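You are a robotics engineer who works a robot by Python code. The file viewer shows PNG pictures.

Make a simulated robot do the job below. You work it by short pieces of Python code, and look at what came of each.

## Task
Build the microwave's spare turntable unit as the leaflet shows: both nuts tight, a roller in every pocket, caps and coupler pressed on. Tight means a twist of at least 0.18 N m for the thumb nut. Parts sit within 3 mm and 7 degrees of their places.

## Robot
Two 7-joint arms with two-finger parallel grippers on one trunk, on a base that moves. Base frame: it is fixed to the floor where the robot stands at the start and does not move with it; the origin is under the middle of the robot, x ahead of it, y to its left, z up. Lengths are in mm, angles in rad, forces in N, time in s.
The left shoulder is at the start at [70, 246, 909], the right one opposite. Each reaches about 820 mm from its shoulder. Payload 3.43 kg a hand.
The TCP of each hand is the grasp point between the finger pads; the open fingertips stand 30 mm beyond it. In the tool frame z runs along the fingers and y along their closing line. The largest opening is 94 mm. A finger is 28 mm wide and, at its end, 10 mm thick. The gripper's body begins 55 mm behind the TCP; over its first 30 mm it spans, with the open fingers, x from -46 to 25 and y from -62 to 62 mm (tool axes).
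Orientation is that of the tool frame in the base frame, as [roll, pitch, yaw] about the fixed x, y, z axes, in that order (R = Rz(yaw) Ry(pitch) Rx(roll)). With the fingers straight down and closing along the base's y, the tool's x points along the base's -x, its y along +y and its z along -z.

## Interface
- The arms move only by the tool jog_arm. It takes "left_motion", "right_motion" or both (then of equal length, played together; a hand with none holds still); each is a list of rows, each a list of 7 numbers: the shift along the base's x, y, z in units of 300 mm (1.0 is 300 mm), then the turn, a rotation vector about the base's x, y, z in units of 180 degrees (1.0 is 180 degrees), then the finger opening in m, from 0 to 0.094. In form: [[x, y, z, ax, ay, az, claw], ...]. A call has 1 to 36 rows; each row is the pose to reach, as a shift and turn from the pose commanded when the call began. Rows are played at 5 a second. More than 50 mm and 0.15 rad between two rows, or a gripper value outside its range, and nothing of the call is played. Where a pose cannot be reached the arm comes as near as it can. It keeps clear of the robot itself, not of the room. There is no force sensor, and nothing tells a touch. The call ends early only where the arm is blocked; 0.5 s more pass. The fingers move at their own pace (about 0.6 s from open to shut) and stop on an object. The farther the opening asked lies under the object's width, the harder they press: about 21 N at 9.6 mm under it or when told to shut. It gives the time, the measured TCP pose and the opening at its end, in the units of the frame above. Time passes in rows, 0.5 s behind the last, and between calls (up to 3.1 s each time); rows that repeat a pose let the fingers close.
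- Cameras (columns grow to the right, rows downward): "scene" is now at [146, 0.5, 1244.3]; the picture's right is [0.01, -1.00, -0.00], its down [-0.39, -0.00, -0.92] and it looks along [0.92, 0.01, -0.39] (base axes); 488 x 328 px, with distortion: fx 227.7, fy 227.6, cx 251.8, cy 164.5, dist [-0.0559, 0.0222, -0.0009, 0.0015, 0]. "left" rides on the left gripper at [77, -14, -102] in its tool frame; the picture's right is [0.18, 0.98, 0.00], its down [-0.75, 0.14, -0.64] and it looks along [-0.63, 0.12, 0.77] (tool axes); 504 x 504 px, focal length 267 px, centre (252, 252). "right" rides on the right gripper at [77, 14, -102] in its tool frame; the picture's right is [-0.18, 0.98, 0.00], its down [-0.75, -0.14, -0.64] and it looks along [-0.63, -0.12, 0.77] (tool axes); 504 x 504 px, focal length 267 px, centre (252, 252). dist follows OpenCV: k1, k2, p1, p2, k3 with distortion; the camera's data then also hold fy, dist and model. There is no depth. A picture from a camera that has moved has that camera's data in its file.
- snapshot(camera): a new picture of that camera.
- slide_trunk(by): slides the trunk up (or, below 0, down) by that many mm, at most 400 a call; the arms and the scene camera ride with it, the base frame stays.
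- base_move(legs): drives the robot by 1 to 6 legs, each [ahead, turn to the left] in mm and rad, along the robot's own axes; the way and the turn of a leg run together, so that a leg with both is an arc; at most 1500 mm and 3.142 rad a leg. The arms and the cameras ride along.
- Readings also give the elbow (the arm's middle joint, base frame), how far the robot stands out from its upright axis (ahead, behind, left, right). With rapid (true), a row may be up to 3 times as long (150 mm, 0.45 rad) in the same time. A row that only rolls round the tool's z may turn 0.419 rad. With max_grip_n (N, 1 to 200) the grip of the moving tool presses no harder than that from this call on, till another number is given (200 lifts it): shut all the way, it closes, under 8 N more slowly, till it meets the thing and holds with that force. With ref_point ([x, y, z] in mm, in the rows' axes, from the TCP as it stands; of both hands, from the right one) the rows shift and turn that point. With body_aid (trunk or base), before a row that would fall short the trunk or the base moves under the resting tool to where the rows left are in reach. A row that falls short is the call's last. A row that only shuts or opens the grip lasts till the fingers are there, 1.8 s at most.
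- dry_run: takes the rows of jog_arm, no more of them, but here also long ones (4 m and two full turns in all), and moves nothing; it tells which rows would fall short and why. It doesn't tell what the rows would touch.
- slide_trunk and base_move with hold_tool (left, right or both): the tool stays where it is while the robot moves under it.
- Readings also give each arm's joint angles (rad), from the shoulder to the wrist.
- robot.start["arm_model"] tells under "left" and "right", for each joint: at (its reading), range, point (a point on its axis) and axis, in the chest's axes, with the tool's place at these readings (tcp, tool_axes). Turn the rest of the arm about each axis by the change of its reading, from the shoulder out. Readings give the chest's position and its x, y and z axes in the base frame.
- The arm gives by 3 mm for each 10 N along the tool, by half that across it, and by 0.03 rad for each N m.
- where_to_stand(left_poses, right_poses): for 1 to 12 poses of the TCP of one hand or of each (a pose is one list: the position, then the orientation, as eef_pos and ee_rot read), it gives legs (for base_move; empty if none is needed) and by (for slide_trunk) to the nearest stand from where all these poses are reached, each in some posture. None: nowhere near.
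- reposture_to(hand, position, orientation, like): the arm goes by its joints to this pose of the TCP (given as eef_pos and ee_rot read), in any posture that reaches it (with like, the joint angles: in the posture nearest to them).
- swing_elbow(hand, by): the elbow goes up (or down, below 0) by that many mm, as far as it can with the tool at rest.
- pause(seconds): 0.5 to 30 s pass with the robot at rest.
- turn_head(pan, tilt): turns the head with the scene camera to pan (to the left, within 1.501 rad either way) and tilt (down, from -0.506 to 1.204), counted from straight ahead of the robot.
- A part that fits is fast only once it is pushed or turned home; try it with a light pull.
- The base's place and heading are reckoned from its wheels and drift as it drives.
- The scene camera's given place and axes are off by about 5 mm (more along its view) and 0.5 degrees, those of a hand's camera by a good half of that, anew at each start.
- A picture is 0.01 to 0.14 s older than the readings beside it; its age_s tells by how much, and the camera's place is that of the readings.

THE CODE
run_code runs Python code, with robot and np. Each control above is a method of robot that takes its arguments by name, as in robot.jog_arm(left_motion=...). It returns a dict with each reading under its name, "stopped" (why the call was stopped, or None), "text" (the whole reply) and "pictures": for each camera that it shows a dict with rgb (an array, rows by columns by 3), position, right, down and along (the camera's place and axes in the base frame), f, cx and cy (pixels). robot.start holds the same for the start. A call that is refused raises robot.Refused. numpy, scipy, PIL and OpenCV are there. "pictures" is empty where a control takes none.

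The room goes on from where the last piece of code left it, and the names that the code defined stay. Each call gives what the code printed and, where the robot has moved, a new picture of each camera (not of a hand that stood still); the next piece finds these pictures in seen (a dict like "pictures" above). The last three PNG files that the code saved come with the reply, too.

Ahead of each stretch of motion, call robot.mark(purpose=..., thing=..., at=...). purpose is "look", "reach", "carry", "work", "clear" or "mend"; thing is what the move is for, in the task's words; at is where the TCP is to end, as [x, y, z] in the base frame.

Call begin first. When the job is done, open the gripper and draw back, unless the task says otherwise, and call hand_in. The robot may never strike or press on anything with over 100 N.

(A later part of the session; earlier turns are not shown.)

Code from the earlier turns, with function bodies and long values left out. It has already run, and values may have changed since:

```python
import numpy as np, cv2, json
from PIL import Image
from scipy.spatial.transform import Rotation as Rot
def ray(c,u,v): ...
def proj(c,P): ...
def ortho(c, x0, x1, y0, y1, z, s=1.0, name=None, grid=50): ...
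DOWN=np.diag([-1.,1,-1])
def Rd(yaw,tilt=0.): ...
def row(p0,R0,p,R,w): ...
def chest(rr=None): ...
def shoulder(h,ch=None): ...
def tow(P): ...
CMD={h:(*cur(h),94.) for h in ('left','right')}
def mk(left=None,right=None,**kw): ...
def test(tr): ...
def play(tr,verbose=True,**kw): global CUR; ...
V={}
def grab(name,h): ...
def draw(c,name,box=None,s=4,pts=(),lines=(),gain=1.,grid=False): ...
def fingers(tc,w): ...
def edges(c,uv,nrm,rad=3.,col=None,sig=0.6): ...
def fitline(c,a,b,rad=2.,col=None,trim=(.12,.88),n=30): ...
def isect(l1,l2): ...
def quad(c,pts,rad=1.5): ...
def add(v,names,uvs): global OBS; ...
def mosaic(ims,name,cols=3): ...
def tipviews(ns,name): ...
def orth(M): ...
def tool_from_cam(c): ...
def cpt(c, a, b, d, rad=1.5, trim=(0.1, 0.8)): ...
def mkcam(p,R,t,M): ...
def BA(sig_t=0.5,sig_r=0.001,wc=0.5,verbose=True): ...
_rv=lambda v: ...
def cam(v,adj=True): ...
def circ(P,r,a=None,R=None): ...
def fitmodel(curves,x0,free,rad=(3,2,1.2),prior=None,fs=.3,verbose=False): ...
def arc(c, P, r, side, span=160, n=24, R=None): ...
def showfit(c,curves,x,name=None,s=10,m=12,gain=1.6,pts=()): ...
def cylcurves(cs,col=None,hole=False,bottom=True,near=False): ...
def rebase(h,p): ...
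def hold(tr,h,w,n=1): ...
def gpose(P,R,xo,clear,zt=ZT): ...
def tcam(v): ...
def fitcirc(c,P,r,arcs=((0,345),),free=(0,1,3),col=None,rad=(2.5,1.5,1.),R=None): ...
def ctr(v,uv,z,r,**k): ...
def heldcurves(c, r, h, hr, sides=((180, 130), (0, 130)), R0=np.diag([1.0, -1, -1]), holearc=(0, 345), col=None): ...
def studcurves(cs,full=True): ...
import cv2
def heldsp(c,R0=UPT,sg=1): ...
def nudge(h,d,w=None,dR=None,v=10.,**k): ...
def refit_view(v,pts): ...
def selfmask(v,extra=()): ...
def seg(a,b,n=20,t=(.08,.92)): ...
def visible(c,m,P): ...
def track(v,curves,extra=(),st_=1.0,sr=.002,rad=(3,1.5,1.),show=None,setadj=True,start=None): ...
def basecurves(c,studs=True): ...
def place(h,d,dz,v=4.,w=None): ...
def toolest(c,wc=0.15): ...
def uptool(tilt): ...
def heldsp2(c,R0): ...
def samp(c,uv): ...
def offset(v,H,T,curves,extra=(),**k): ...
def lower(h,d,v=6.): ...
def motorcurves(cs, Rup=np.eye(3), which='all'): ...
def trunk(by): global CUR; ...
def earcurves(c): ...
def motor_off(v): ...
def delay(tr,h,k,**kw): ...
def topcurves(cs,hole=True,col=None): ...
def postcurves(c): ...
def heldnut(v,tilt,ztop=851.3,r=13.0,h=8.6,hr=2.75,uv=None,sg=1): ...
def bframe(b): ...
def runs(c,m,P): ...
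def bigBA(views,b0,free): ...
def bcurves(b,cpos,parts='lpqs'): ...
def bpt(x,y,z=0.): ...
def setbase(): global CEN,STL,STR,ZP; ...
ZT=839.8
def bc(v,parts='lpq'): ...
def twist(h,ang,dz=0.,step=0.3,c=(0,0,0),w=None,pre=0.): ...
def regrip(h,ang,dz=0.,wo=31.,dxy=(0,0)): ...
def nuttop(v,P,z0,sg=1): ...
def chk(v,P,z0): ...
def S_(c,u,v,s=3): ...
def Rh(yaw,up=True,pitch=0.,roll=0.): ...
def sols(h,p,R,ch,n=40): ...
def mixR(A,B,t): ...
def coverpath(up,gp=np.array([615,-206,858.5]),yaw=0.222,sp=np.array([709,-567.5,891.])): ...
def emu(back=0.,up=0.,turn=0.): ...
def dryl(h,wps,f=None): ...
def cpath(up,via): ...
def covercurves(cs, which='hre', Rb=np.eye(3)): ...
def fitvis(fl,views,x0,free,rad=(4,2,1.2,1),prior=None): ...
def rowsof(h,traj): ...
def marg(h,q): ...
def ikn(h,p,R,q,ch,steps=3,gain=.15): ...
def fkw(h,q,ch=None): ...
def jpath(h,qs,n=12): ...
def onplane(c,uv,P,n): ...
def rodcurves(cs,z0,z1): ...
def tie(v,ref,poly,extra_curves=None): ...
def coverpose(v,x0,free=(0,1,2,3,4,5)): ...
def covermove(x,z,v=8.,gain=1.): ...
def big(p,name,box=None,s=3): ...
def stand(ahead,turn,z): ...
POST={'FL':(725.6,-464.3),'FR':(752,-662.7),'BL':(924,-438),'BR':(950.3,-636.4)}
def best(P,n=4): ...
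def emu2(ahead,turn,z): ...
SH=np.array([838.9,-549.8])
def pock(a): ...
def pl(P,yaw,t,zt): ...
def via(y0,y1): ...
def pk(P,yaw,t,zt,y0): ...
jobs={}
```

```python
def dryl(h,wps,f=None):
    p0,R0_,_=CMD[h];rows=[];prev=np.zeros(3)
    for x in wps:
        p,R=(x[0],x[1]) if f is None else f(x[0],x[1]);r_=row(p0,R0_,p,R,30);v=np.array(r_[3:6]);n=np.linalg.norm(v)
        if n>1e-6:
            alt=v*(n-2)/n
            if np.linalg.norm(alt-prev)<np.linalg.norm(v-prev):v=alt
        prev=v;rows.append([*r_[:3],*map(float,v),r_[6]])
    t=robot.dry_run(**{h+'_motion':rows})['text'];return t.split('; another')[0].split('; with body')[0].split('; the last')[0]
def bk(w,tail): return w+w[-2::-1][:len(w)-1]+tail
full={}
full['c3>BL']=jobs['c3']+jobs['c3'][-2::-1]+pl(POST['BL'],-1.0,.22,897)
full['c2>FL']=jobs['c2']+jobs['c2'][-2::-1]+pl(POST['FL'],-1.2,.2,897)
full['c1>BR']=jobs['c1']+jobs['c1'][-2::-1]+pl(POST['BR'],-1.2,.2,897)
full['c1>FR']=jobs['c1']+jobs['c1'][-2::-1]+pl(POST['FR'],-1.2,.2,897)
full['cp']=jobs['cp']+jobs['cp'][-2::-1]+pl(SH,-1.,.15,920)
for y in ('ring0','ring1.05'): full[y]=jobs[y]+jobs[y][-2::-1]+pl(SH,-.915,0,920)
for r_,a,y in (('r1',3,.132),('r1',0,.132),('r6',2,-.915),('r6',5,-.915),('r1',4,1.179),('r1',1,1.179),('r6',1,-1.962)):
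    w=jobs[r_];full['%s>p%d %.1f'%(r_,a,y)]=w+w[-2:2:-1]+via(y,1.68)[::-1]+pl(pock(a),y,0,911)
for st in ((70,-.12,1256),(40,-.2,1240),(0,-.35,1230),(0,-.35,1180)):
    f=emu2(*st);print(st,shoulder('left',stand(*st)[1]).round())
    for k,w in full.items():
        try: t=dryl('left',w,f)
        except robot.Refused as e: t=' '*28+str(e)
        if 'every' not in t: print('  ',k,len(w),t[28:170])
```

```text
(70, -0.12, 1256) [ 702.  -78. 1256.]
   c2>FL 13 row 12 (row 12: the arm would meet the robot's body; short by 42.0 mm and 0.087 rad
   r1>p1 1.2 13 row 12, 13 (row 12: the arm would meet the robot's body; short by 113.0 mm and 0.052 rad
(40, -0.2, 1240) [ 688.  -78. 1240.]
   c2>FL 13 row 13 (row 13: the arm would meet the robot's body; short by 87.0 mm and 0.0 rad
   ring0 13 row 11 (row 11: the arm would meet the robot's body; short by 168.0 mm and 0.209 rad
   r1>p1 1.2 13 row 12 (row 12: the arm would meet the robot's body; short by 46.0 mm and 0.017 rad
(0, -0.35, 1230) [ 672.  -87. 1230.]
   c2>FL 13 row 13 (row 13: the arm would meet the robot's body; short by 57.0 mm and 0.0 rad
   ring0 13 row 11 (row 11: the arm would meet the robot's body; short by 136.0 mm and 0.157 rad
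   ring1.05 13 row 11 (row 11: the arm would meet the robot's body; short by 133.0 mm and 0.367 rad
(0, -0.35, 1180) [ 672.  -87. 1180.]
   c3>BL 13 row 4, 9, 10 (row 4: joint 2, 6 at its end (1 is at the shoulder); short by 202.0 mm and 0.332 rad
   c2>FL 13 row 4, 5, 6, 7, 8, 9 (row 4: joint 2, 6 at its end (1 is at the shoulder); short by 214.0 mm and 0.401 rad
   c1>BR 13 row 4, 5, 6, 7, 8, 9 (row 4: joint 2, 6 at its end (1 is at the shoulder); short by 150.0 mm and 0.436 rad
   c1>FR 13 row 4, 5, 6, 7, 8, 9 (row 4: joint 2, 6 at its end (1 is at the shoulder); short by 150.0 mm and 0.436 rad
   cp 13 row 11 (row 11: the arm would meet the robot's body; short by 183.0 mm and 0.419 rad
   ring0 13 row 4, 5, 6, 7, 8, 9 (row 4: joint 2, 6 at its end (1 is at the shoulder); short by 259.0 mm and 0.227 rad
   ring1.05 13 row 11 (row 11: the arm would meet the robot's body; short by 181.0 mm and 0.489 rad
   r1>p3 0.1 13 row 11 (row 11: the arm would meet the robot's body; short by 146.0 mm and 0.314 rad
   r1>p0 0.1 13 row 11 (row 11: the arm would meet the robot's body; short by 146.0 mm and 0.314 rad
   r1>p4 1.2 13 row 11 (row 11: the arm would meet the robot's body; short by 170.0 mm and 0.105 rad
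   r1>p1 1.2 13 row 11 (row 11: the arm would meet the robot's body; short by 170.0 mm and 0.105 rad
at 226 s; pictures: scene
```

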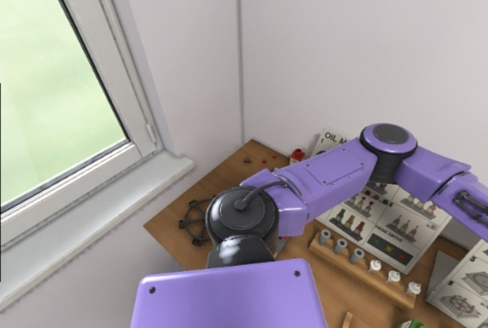

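```python
def via0(y0,y1):
    return [((915,-270,1055),Rd(y0*.7+y1*.3)),((965,0,1060),Rd(y0*.3+y1*.7))]
def pk0(P,yaw,t,zt,y0): R=Rd(yaw,t);p=gpose(P,R,0,2,zt);return via0(y0,yaw)+[((1010,240,1040),Rd(yaw,t*.6)),(p+[-15,-3,100],R),(p,R)]
for nm,P,y,t,post,yp in (('c3',(1115,332.4),.2,.22,'FL',-1.2),('c3',(1115,332.4),.2,.22,'BL',-.9),('c2',(1061,344.3),.5,.12,'FL',-1.2),('c2',(1061,344.3),.5,.12,'BL',-.9)):
    w=pk0(P,y,t,ZT,-1.44);print(nm,post,dryl('left',w+w[-2::-1]+pl(POST[post],yp,t,897)))
f=emu2(70,-.12,1256)
for y in (-1.4,-.9,-.4,0):
    print('washer',y,dryl('left',pl(POST['FR'],-1.2,.2,897)[:1]+pl((698.9,-367.5),y,0,ZT)+[((760,-450,990),Rd(y))]+pl(SH,y,0,897),f))
pR,RR,_=CMD['right'];print(pR,RR.round(2))
print(dryl('right',[(pR+[-60,-8,5],RR),(pR+[-105,-45,70],Rh(.2,False))]))
print([tow(np.array(p)) for p in ((1115,332.4,0),(1061,344.3,0))])
print([(k,V[k]['p'].round(),Rot.from_matrix(V[k]['R']@DOWN.T).as_euler('zyx').round(2)) for k in ('L3','L4','L5','L22','L23','L24')])
```

```text
c3 FL every row is in reach
c3 BL every row is in reach
c2 FL every row is in reach
c2 BL every row is in reach
washer -1.4 every row is in reach
washer -0.9 every row is in reach
washer -0.4 every row is in reach
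washer 0 left hand would fall short: row 3 (row 3: the arm would meet the robot's body; short by 14.0 mm and 0.0 rad
[ 661.943 -572.223  894.251] [[ 0.13  0.    0.99]
 [-0.99  0.    0.13]
 [-0.   -1.    0.  ]]
every row is in reach
[array([ 583.738, -158.003,    0.   ]), array([ 531.908, -138.735,    0.   ])]
[('L3', array([1055.,  425.,  956.]), array([ 0.47, -0.34,  0.17])), ('L4', array([1088.,  437.,  904.]), array([ 0.26, -0.29,  0.08])), ('L5', array([1091.,  437.,  873.]), array([ 0.26, -0.29,  0.08])), ('L22', array([1101.,  374.,  903.]), array([ 0.2 , -0.22,  0.04])), ('L23', array([1103.,  375.,  874.]), array([ 0.2 , -0.21,  0.04])), ('L24', array([ 973.,  202., 1049.]), array([ 0.1 , -0.05,  0.01]))]
at 226 s; pictures: scene
```

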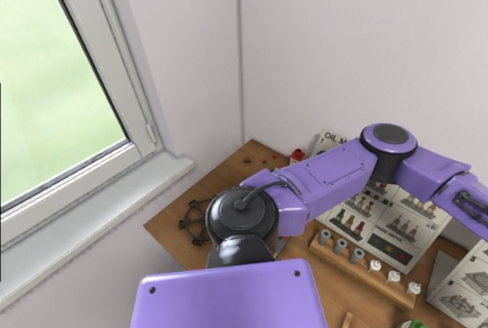

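```python
C3=np.array([1115,332.4]);Rc=Rd(.2,.22);pg=gpose(C3,Rc,0,2.)
print(pg)
wl=[((915,-270,1075),Rd(-1.0,.08),6),((965,0,1060),Rd(-.35),16),((1010,240,1040),Rd(.15,.12),30),(pg+[-15,-3,90],Rc,36)]
wr=[(pR+[-60,-8,5],RR,16,25),(pR+[-105,-45,70],Rh(.2,False),16,25)]
tr={'left':mk(left=wl)['left'],'right':mk(right=wr)['right']};tr=delay(tr,'right',0)
print(test(tr))
```

```text
[1108.584  331.099  874.832]
(22, 'every row is in reach')
at 226 s; pictures: scene
```

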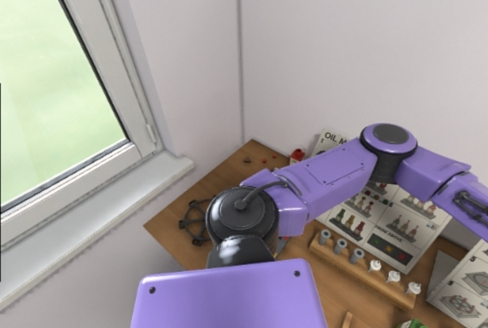

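```python
robot.mark(purpose='reach',thing='red cap',at=[float(x) for x in pg])
play(tr);grab('L52','left');grab('R47','right');grab('S8','scene')
draw(V['L52'],'a.png',(0,0,504,380),3,pts=[proj(cam('L52'),np.array([[*C3,853],[1061,344.3,853]]))],gain=1.3)
```

```text
left pos [1092.3  327.9  966.2] err [-1.3 -0.2  1.4] rot err [ 0.002  0.002 -0.002] w 35.7 q [1.96, 2.018, 1.117, 1.243, -1.316, -1.429, 0.534] elbow [726.5, 264.4, 1203.9] chest z 1254.7 t 231.5
right pos [ 557.6 -617.5  964. ] err [ 0.7 -0.3 -0.3] rot err [-0.002  0.003 -0.   ] w 16.1 q [0.517, 1.59, 1.618, 2.007, 1.079, -1.04, 1.974] elbow [170.8, -640.2, 1232.5] chest z 1254.7 t 231.5
at 232 s; pictures: scene, right, left, a.png
```

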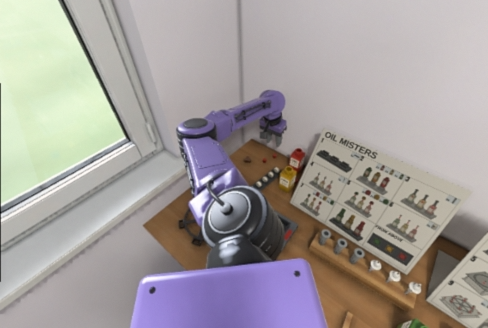

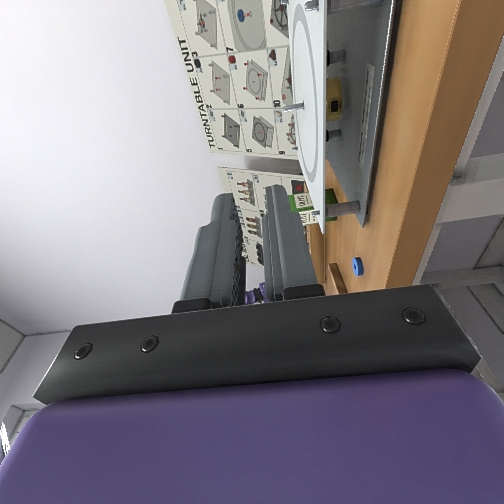

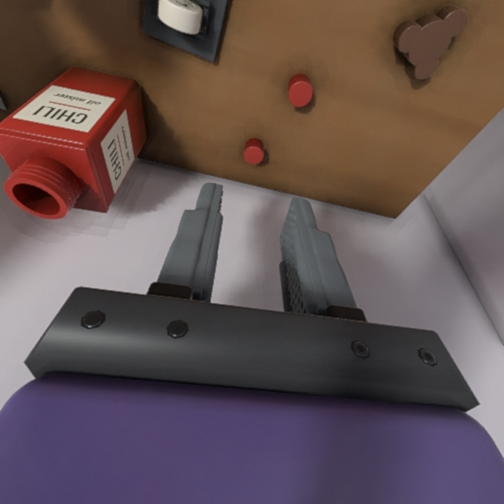

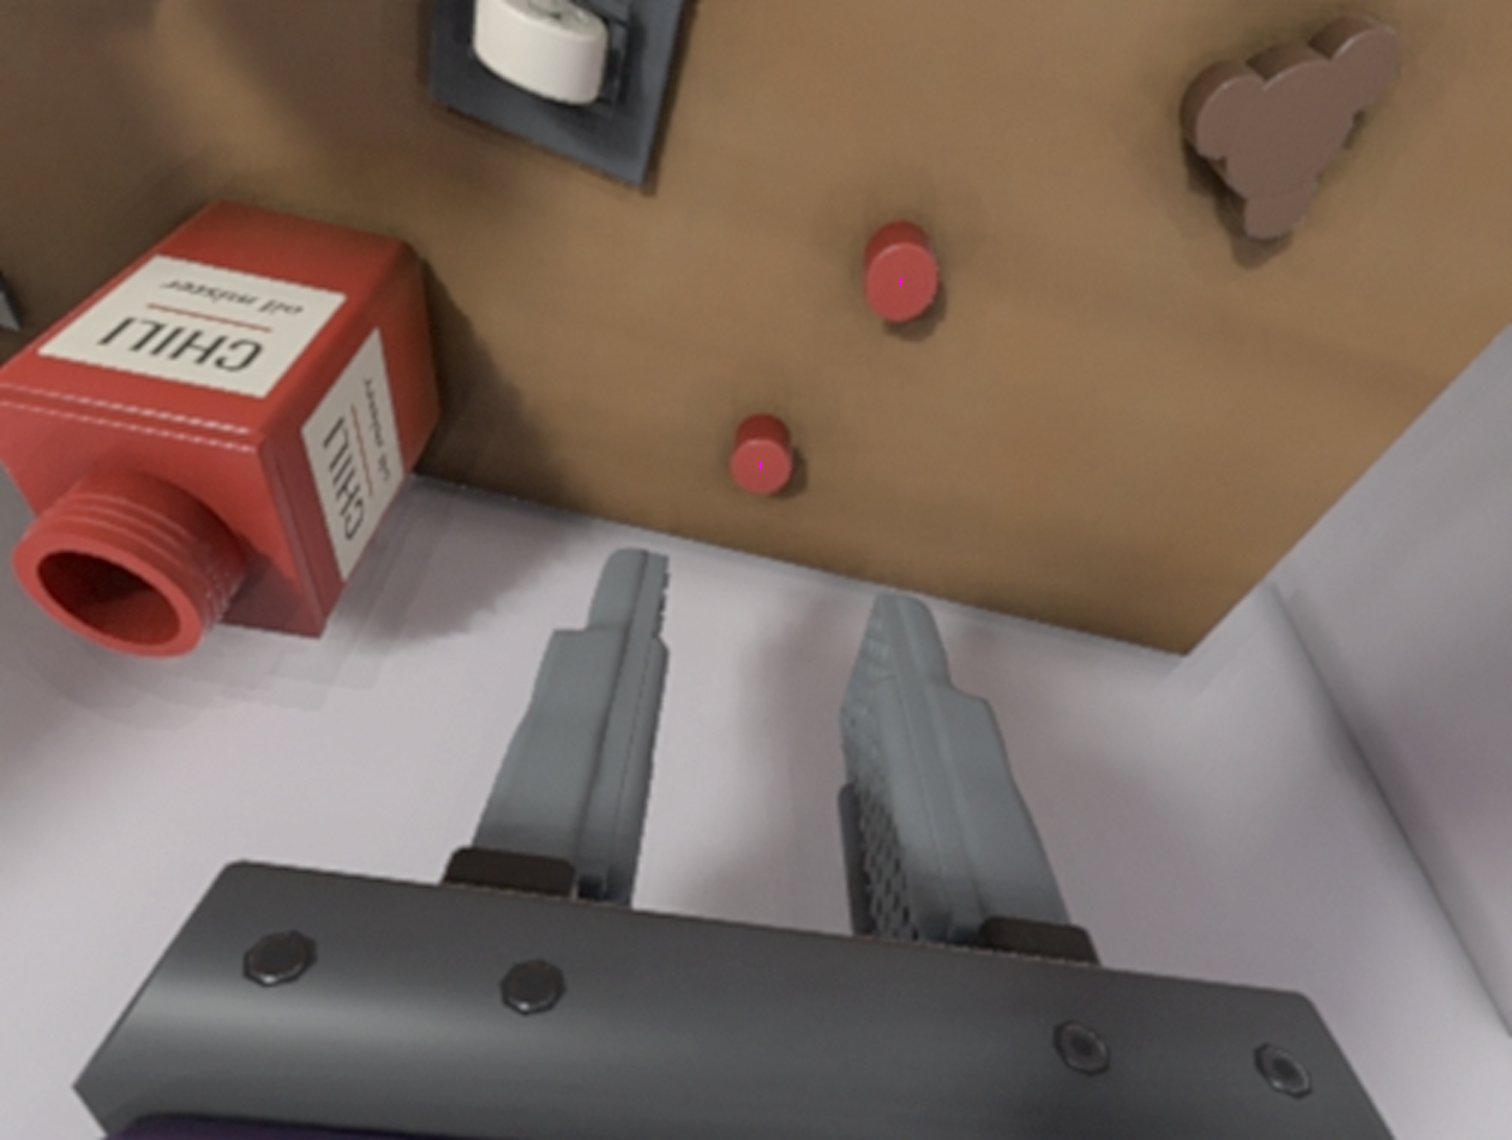

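```python
hits=[]
for k,v in V.items():
    c=cam(k);im=v['rgb'].astype(float);r_,g_,b_=im[...,0],im[...,1],im[...,2]
    m=((r_>1.75*g_)&(r_>1.6*b_)&(r_>70)&(np.abs(g_-b_)<0.22*r_)).astype(np.uint8)
    n,lab,st,ce=cv2.connectedComponentsWithStats(m)
    for i in range(1,n):
        if st[i,4]<3:continue
        o,d=ray(c,*ce[i])
        if d[2]>-.05:continue
        P=o+d*(848-o[2])/d[2];dist=np.linalg.norm(P-o);f_=267 if v['hand']!='scene' else 228
        cz=abs(d@np.array(c['along']))/np.linalg.norm(d);size=np.sqrt(st[i,4]*cz**3)*dist/f_
        u,w=tow(P)[:2]
        if -10<u<650 and 6<size<26: hits.append((round(P[0]),round(P[1]),round(size),k,ce[i].round().tolist()))
hits.sort(key=lambda t:(round(t[1]/30),t[0]))
for h_ in hits: print(h_)
```

```text
(810, -1280, 20, 'L26', [19.0, 361.0])
(814, -1284, 22, 'L27', [19.0, 365.0])
(817, -1289, 25, 'L28', [19.0, 369.0])
(807, -1266, 17, 'L25', [22.0, 357.0])
(1325, -698, 16, 'L51', [443.0, 264.0])
(1326, -695, 16, 'L44', [443.0, 264.0])
(1326, -695, 16, 'L47', [443.0, 264.0])
(1326, -696, 16, 'L50', [443.0, 264.0])
(1208, -617, 9, 'L1', [233.0, 261.0])
(1296, -534, 13, 'R1', [466.0, 254.0])
(1061, -258, 9, 'S6', [401.0, 256.0])
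(1061, -258, 13, 'S8', [402.0, 256.0])
(1062, -258, 9, 'S7', [402.0, 256.0])
(1068, -260, 15, 'S5', [427.0, 235.0])
(1068, -261, 14, 'S4', [427.0, 235.0])
(1074, -256, 14, 'S3', [153.0, 190.0])
(1141, -273, 12, 'S1', [125.0, 132.0])
(1055, -247, 14, 'L1', [356.0, 151.0])
(1090, -203, 16, 'R3', [490.0, 316.0])
(1064, -114, 12, 'S6', [360.0, 226.0])
(1067, -113, 12, 'S7', [360.0, 226.0])
(1067, -113, 13, 'S8', [361.0, 226.0])
(1077, -113, 15, 'S5', [378.0, 201.0])
(1078, -113, 15, 'S4', [378.0, 201.0])
(1083, -105, 15, 'S3', [103.0, 212.0])
(1220, -126, 6, 'S1', [83.0, 136.0])
(1055, -91, 17, 'L1', [440.0, 114.0])
(1221, -61, 8, 'S8', [367.0, 192.0])
(1035, 0, 7, 'L24', [52.0, 119.0])
(1061, 12, 12, 'L24', [68.0, 146.0])
(847, 41, 10, 'S6', [286.0, 238.0])
(847, 41, 10, 'S7', [286.0, 238.0])
(861, 44, 21, 'S8', [288.0, 234.0])
(862, 44, 21, 'S5', [293.0, 212.0])
(879, 41, 14, 'S0', [242.0, 185.0])
(886, 41, 14, 'S1', [39.0, 189.0])
(1183, 18, 9, 'L1', [501.0, 150.0])
(866, 45, 20, 'S3', [54.0, 317.0])
(1088, 78, 7, 'S5', [326.0, 167.0])
(1094, 90, 8, 'S3', [25.0, 247.0])
(899, 195, 17, 'S5', [265.0, 177.0])
(901, 192, 13, 'L17', [59.0, 214.0])
(901, 194, 16, 'S0', [202.0, 182.0])
(902, 194, 14, 'L2', [183.0, 8.0])
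(902, 194, 16, 'L6', [216.0, 54.0])
(901, 196, 15, 'L24', [273.0, 28.0])
(1126, 211, 13, 'S8', [298.0, 168.0])
(1138, 211, 8, 'S5', [304.0, 142.0])
(1124, 246, 16, 'S0', [200.0, 160.0])
(1142, 236, 17, 'L22', [9.0, 149.0])
(1060, 344, 16, 'L17', [272.0, 295.0])
(1061, 344, 18, 'L2', [227.0, 201.0])
(1061, 343, 16, 'L3', [138.0, 26.0])
(1061, 343, 15, 'L4', [75.0, 35.0])
(1061, 343, 15, 'L5', [37.0, 61.0])
(1061, 344, 16, 'L22', [231.0, 86.0])
(1061, 344, 16, 'L23', [222.0, 110.0])
(1061, 344, 16, 'L52', [299.0, 90.0])
(1106, 334, 13, 'S0', [181.0, 161.0])
(1112, 331, 18, 'S5', [276.0, 132.0])
(1114, 333, 16, 'S6', [274.0, 155.0])
(1114, 332, 17, 'S7', [274.0, 156.0])
(1114, 333, 15, 'S8', [274.0, 155.0])
(1115, 331, 15, 'L5', [31.0, 167.0])
(1115, 336, 12, 'L6', [248.0, 254.0])
(1115, 332, 16, 'L22', [183.0, 169.0])
(1115, 332, 15, 'L23', [169.0, 199.0])
(1115, 332, 17, 'L52', [253.0, 152.0])
(1116, 332, 17, 'L2', [203.0, 220.0])
(1116, 331, 15, 'L3', [98.0, 92.0])
(1116, 331, 14, 'L4', [60.0, 134.0])
(1058, 345, 15, 'S7', [264.0, 160.0])
(1059, 345, 13, 'S4', [265.0, 136.0])
(1059, 346, 15, 'S6', [264.0, 160.0])
(1060, 345, 15, 'S5', [265.0, 136.0])
(1062, 346, 17, 'L24', [338.0, 219.0])
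(1063, 345, 14, 'S8', [264.0, 159.0])
at 232 s; pictures: none, as the robot has not moved
```

```python
s=.8;U=np.arange(660,-20,-1/s);W_=np.arange(80,-2300,-1/s);ww,uu=np.meshgrid(W_,U)
c_,s_=np.cos(.139),np.sin(.139)
P=np.stack([515+uu*c_-ww*s_,408+uu*s_+ww*c_,np.full(uu.shape,841.)],-1).reshape(-1,3)
bestd=np.full(len(P),1e9);col=np.zeros((len(P),3),np.uint8);col[:]=(0,0,255)
for k,v in V.items():
    c=cam(k);rel=P-c['position'];zz=rel@np.array(c['along']);dist=np.linalg.norm(rel,axis=1)
    ok=zz>.55*dist;uv=np.full((len(P),2),-1.);uv[ok]=proj(c,P[ok]);i=uv.round().astype(int);H_,Wd=v['rgb'].shape[:2]
    ok&=(i[:,0]>=0)&(i[:,1]>=0)&(i[:,0]<Wd)&(i[:,1]<H_)
    px=np.zeros((len(P),3));px[ok]=v['rgb'][i[ok,1],i[ok,0]];r_,g_,b_=px.T+1e-3
    wood=ok&(r_/g_>1.17)&(r_/g_<1.65)&(g_/b_>1.2)&(g_/b_<2.0)&(r_>30)
    q=dist*dist/np.abs(rel[:,2]);u_=wood&(q<bestd);bestd[u_]=q[u_];col[u_]=px[u_]
im=np.ascontiguousarray(col.reshape(*uu.shape,3))
for w in range(0,-2300,-200): cv2.putText(im,str(w),(int((80-w)*s),im.shape[0]-4),0,.45,(255,255,0),1)
for u in range(0,660,100): cv2.putText(im,str(u),(0,int((660-u)*s)),0,.45,(255,255,0),1)
Image.fromarray(im).save('a.png')
```

```text
at 232 s; pictures: a.png
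```

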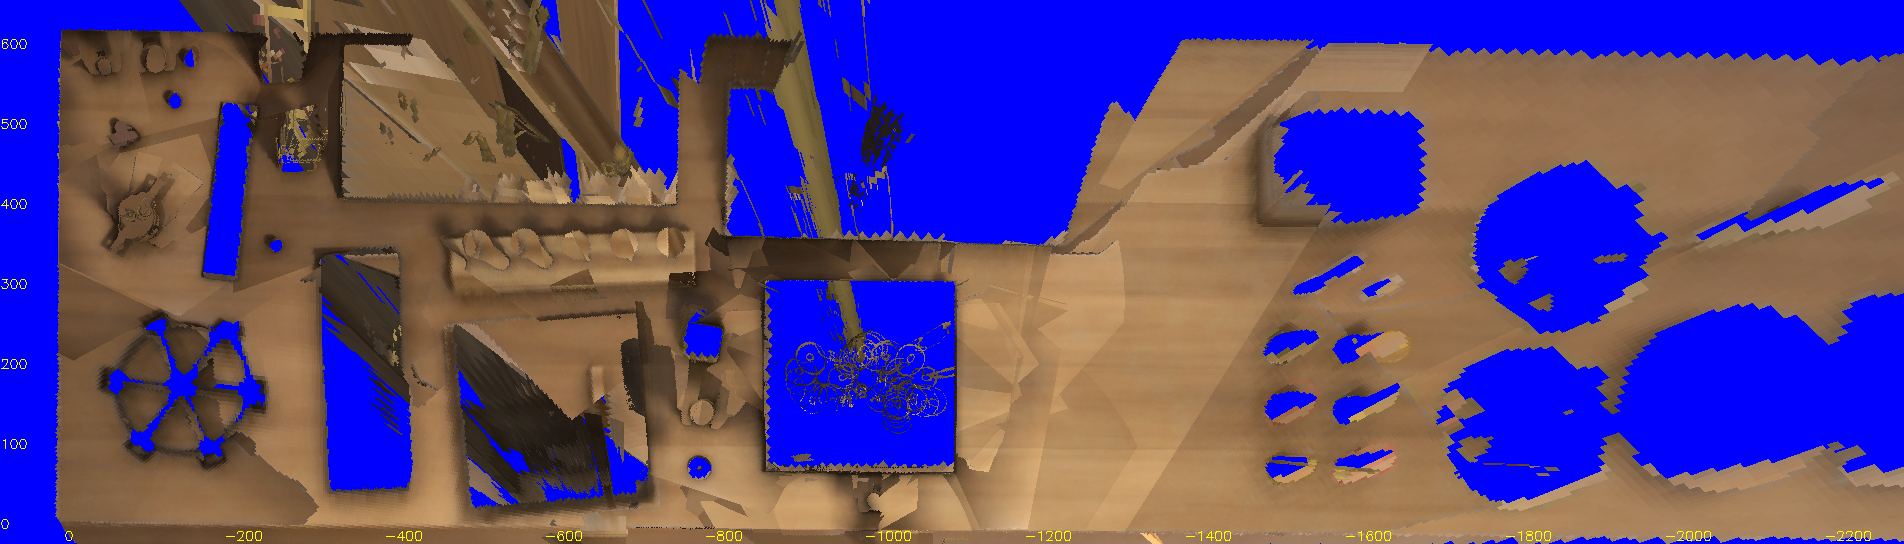

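```python
print(best((1060,-520,990),8))
for P in ((985,-50,845),(1000,-150,845),(1010,-280,845),(760,-100,845),(700,-200,845),(850,-150,845),(1180,-500,845),(1200,-700,845),(1180,-1100,845)): print(P,best(P,5))
mosaic([draw(V[k],None,None,2,gain=1.3) for k in ('L1','R1','R3','R2')],'a.png',2)
mosaic([draw(V[k],None,None,2,gain=1.3) for k in ('L19','L24','L25','L7')],'b.png',2)
```

```text
[(279, 'R2', [339.0, 49.0]), (367, 'L44', [435.0, 241.0]), (367, 'L45', [435.0, 241.0]), (367, 'L46', [436.0, 241.0]), (367, 'L47', [436.0, 241.0]), (367, 'L48', [436.0, 241.0]), (367, 'L51', [437.0, 241.0]), (368, 'L49', [435.0, 241.0])]
(985, -50, 845) [(525, 'R40', [266.0, 133.0]), (526, 'R41', [274.0, 131.0]), (530, 'R39', [265.0, 133.0]), (571, 'R38', [266.0, 126.0]), (662, 'L1', [464.0, 61.0])]
(1000, -150, 845) [(499, 'R40', [257.0, 67.0]), (500, 'R41', [266.0, 65.0]), (504, 'R39', [256.0, 67.0]), (546, 'R38', [258.0, 64.0]), (628, 'L1', [402.0, 99.0])]
(1010, -280, 845) [(377, 'L42', [37.0, 333.0]), (544, 'R43', [308.0, 231.0]), (548, 'R42', [322.0, 229.0]), (603, 'L1', [334.0, 137.0]), (697, 'R47', [316.0, 184.0])]
(760, -100, 845) [(354, 'R38', [274.0, 178.0])]
(700, -200, 845) [(203, 'R40', [273.0, 143.0]), (204, 'R41', [288.0, 140.0]), (208, 'R39', [268.0, 140.0]), (249, 'R38', [269.0, 127.0])]
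(850, -150, 845) [(359, 'R40', [265.0, 113.0]), (360, 'R41', [275.0, 111.0]), (364, 'R39', [263.0, 112.0]), (406, 'R38', [264.0, 105.0]), (445, 'L29', [464.0, 364.0])]
(1180, -500, 845) [(445, 'L28', [452.0, 329.0]), (448, 'L27', [449.0, 323.0]), (450, 'L26', [447.0, 318.0]), (454, 'L25', [446.0, 314.0]), (463, 'R2', [309.0, 11.0])]
(1200, -700, 845) [(456, 'R31', [25.0, 366.0]), (457, 'R25', [25.0, 366.0]), (457, 'R28', [26.0, 366.0]), (470, 'L21', [496.0, 390.0]), (473, 'L20', [493.0, 381.0])]
(1180, -1100, 845) [(777, 'R12', [11.0, 324.0])]
at 232 s; pictures: none, as the robot has not moved
```

View a.png

```text
The path a.png is not an absolute path, it should start with `/`. Maybe you meant /a.png?
```

```python
mosaic([draw(V[k],None,None,2,gain=1.3) for k in ('L1','R1','R3','R2')],'m1.png',2)
mosaic([draw(V[k],None,None,2,gain=1.3) for k in ('L19','L24','L25','L7')],'m2.png',2)
import os;print(os.getcwd(),os.listdir('.')[:20])
```

```text
/workdir/runs/start0 ['now.json', '.link', 'm2.png', '.new', 'a.png', '.mark', 'c.png', '.shown', 'm1.png', 'printed.txt', 'pics', 'b.png']
at 232 s; pictures: none, as the robot has not moved
```

```python
mosaic([draw(V[k],None,(0,0,504,400),1.9,gain=1.3) for k in ('L1','R1','R3','R2')],'a.png',2)
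mosaic([draw(V[k],None,(0,0,504,400),1.9,gain=1.3) for k in ('L19','L24','L25','L7')],'b.png',2)
```

```text
at 232 s; pictures: a.png, b.png
```

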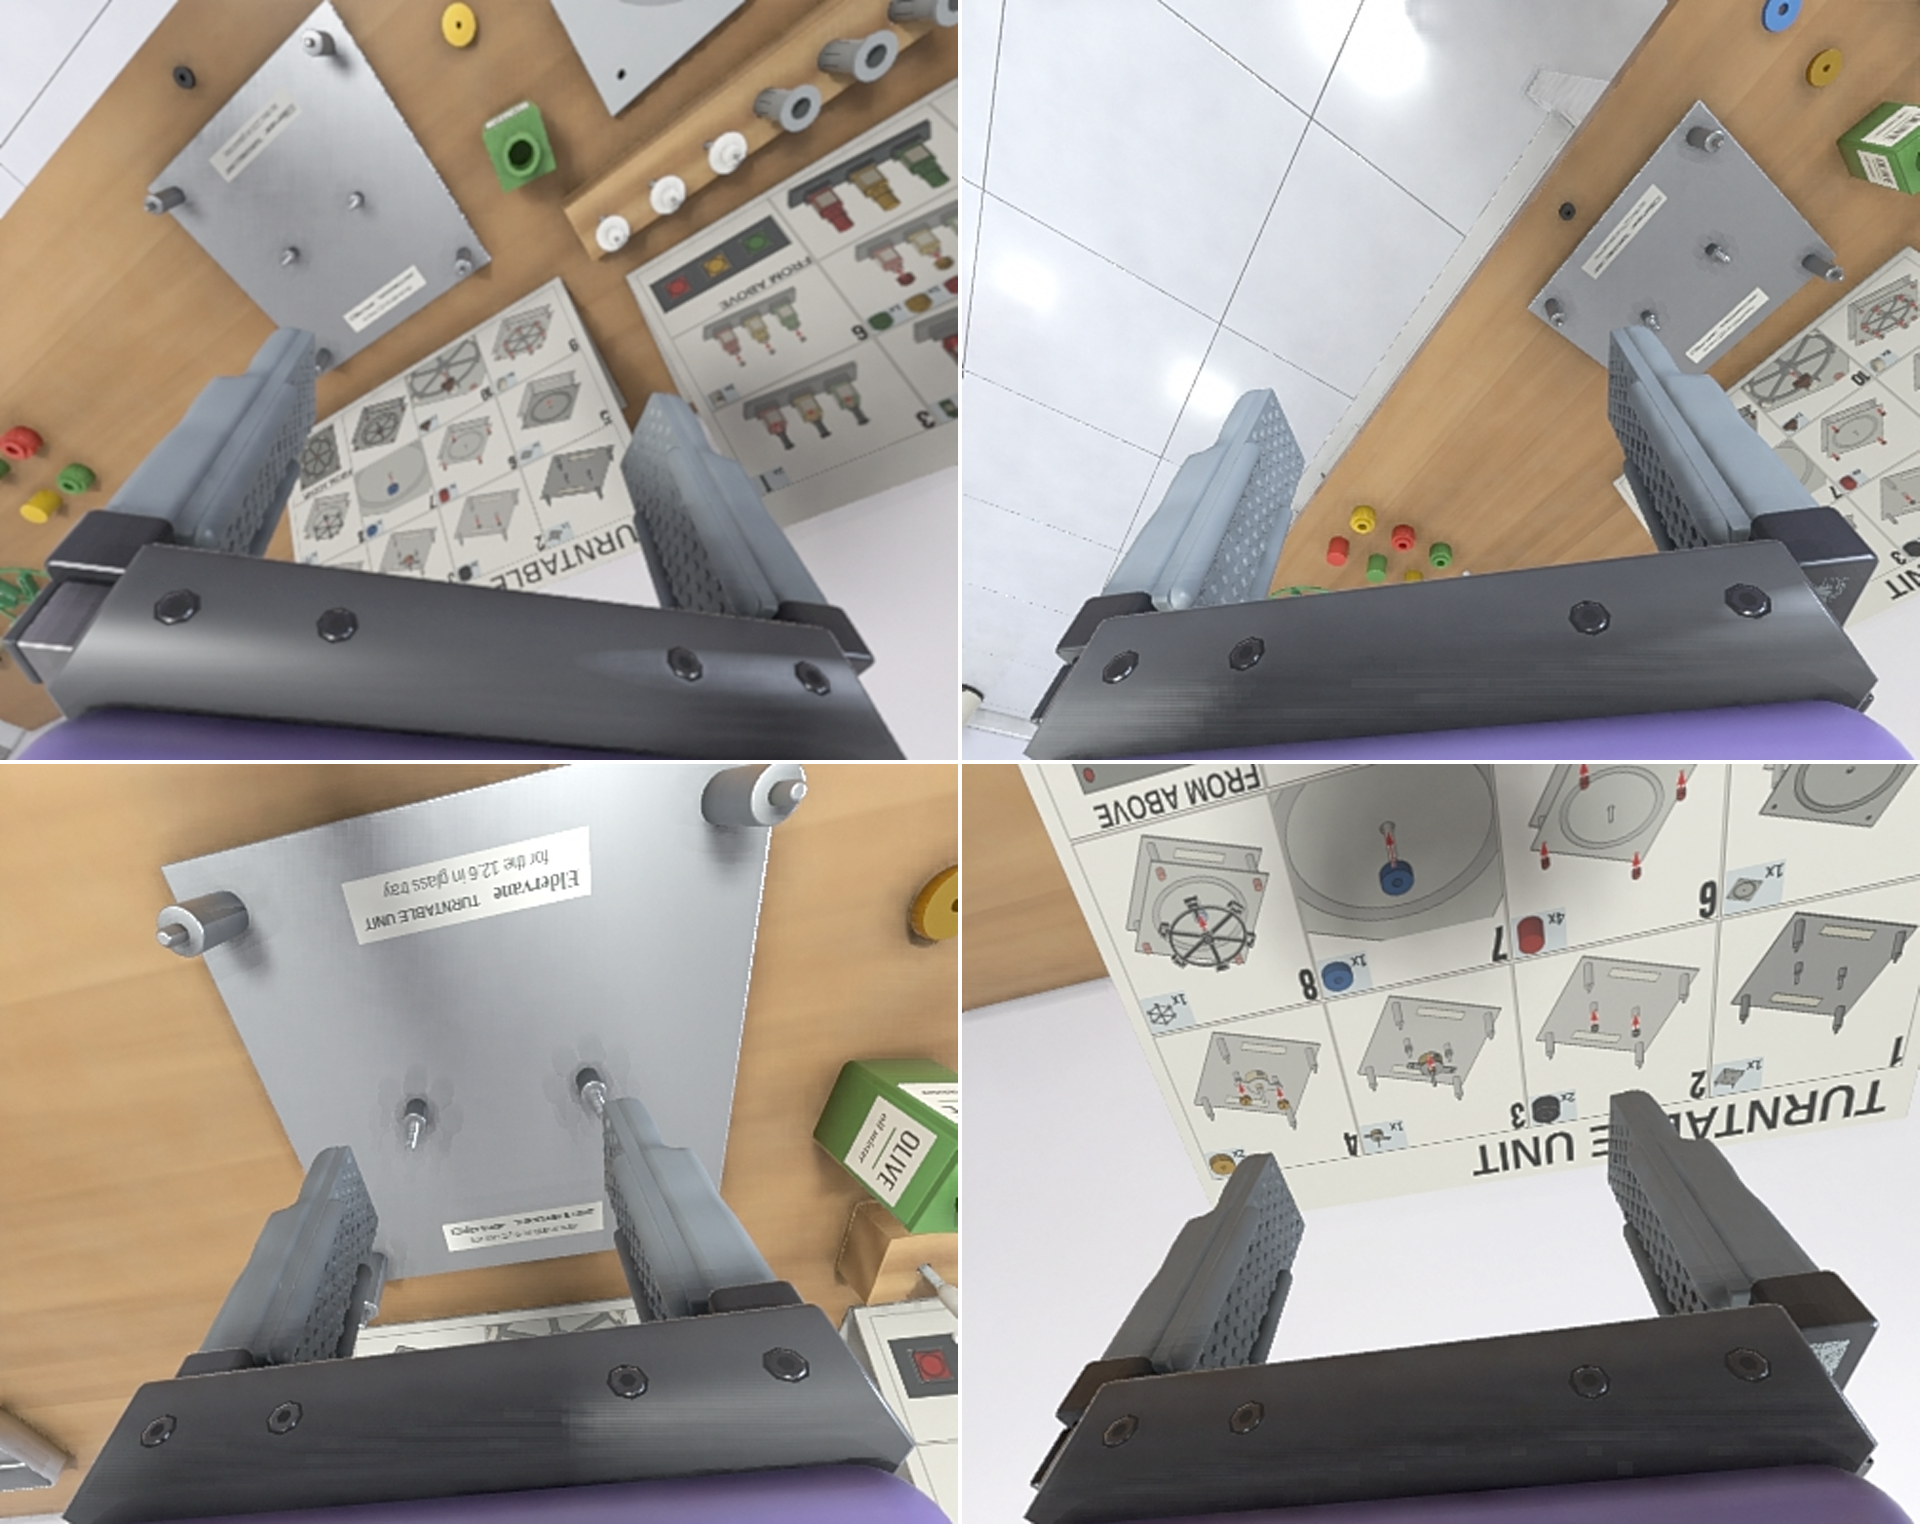

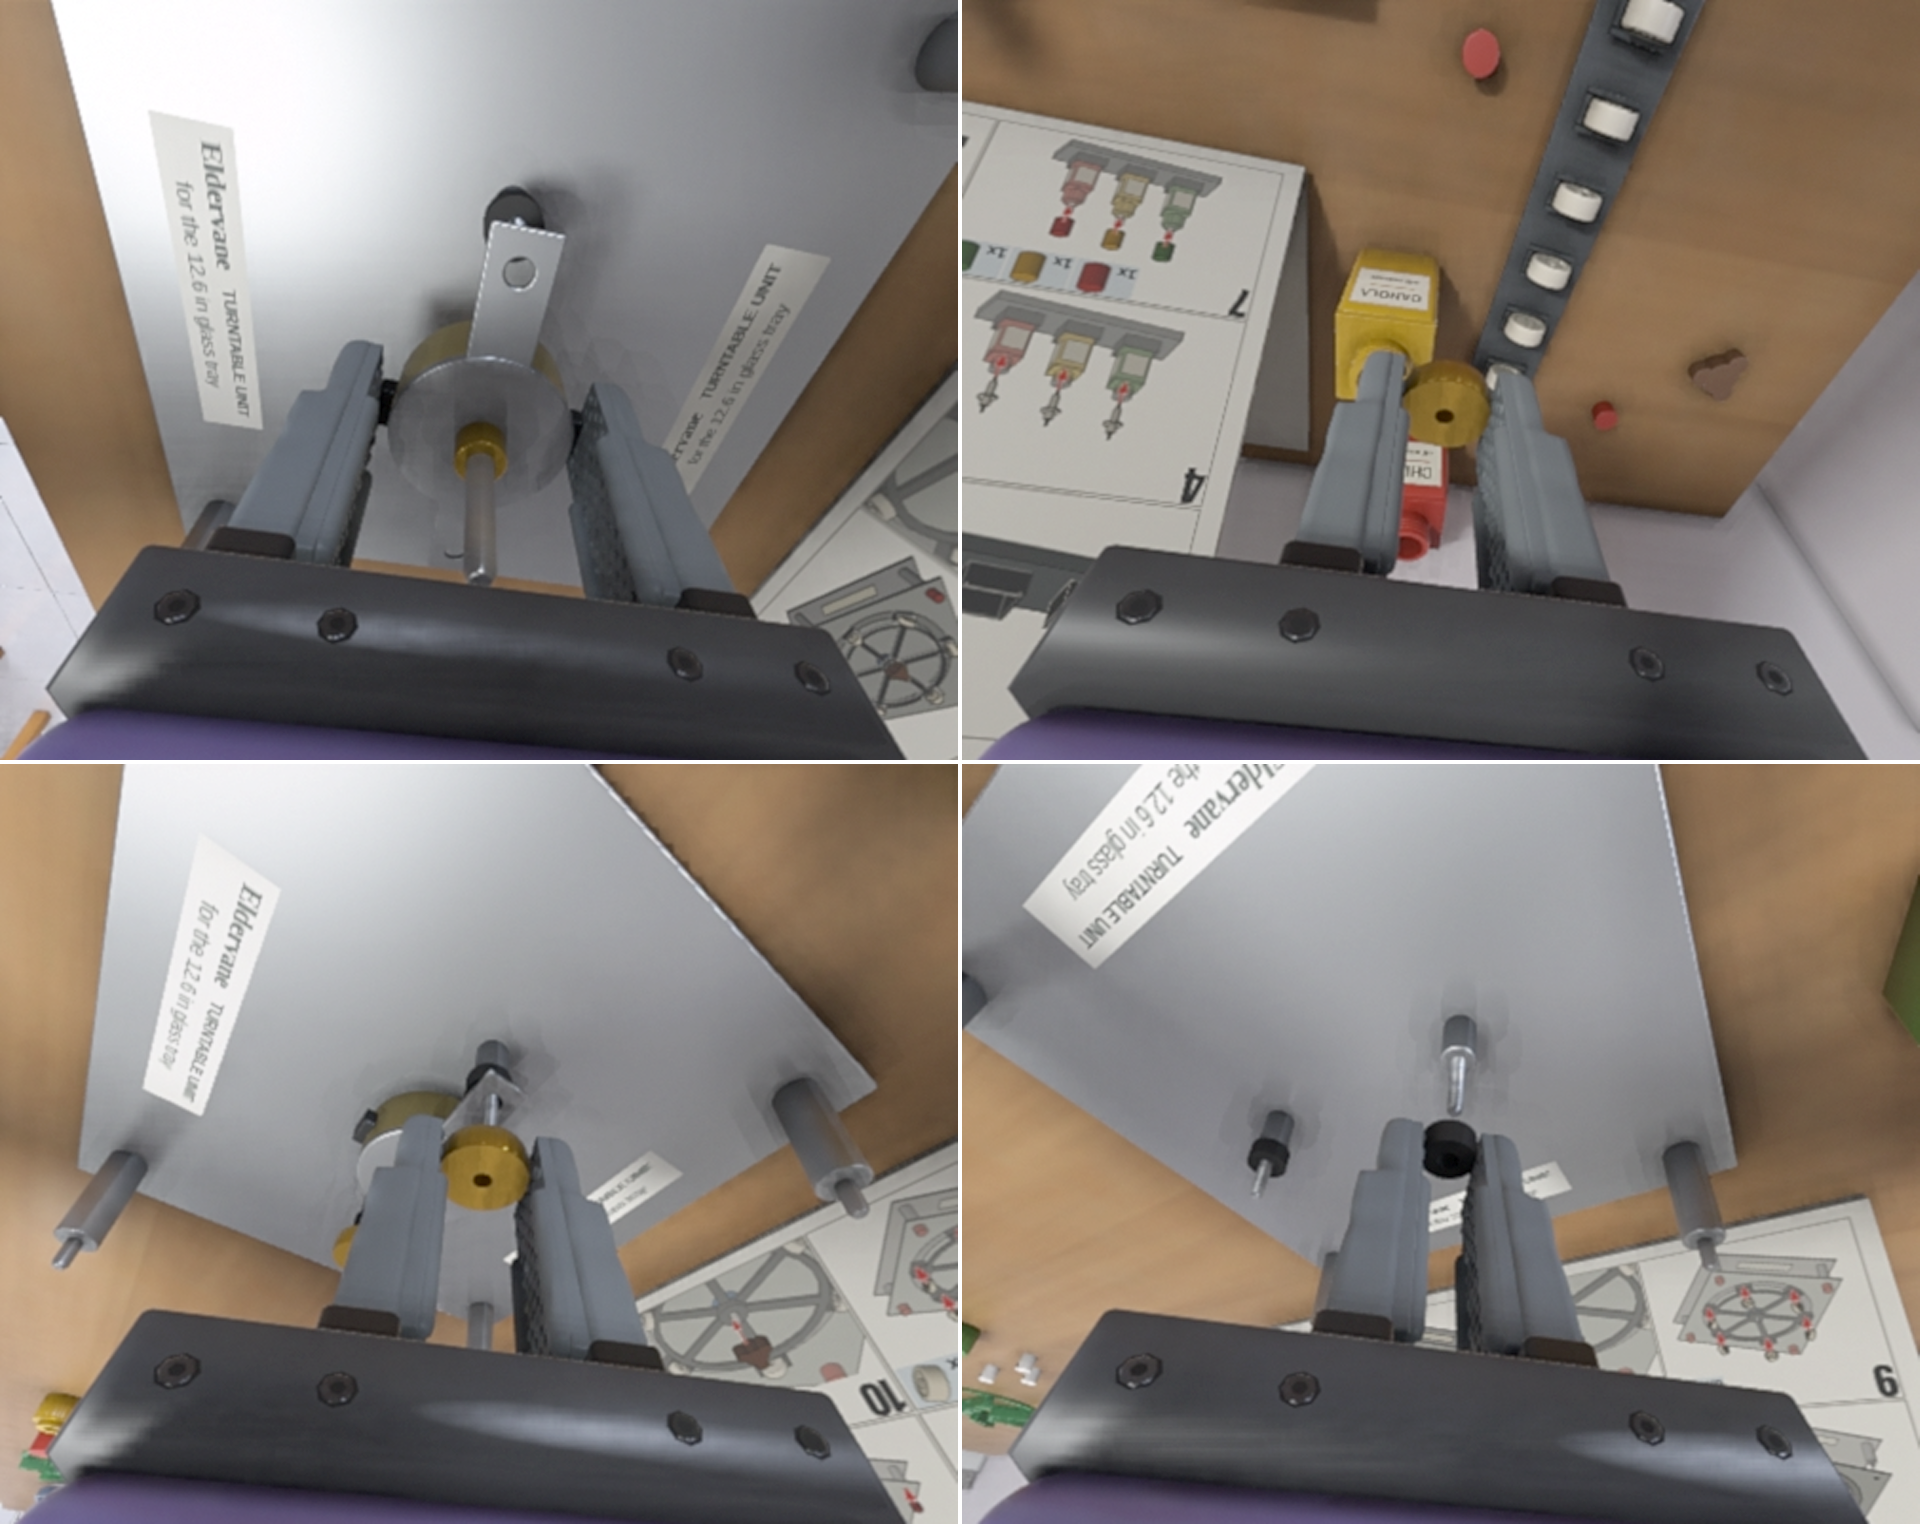

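```python
sp=robot.start['pictures'];print(sp.keys())
mosaic([draw(sp['left'],None,(0,0,504,400),1.9,gain=1.3),draw(sp['right'],None,(0,0,504,400),1.9,gain=1.3),draw(V['R47'],None,(270,170,400,300),5.8,gain=1.4),draw(V['S8'],None,(270,200,440,328),5.6,gain=1.4)],'a.png',2)
draw(V['S0'],'b.png',(110,130,400,260),6,gain=1.3)
```

```text
dict_keys(['scene', 'right', 'left'])
at 232 s; pictures: a.png, b.png
```

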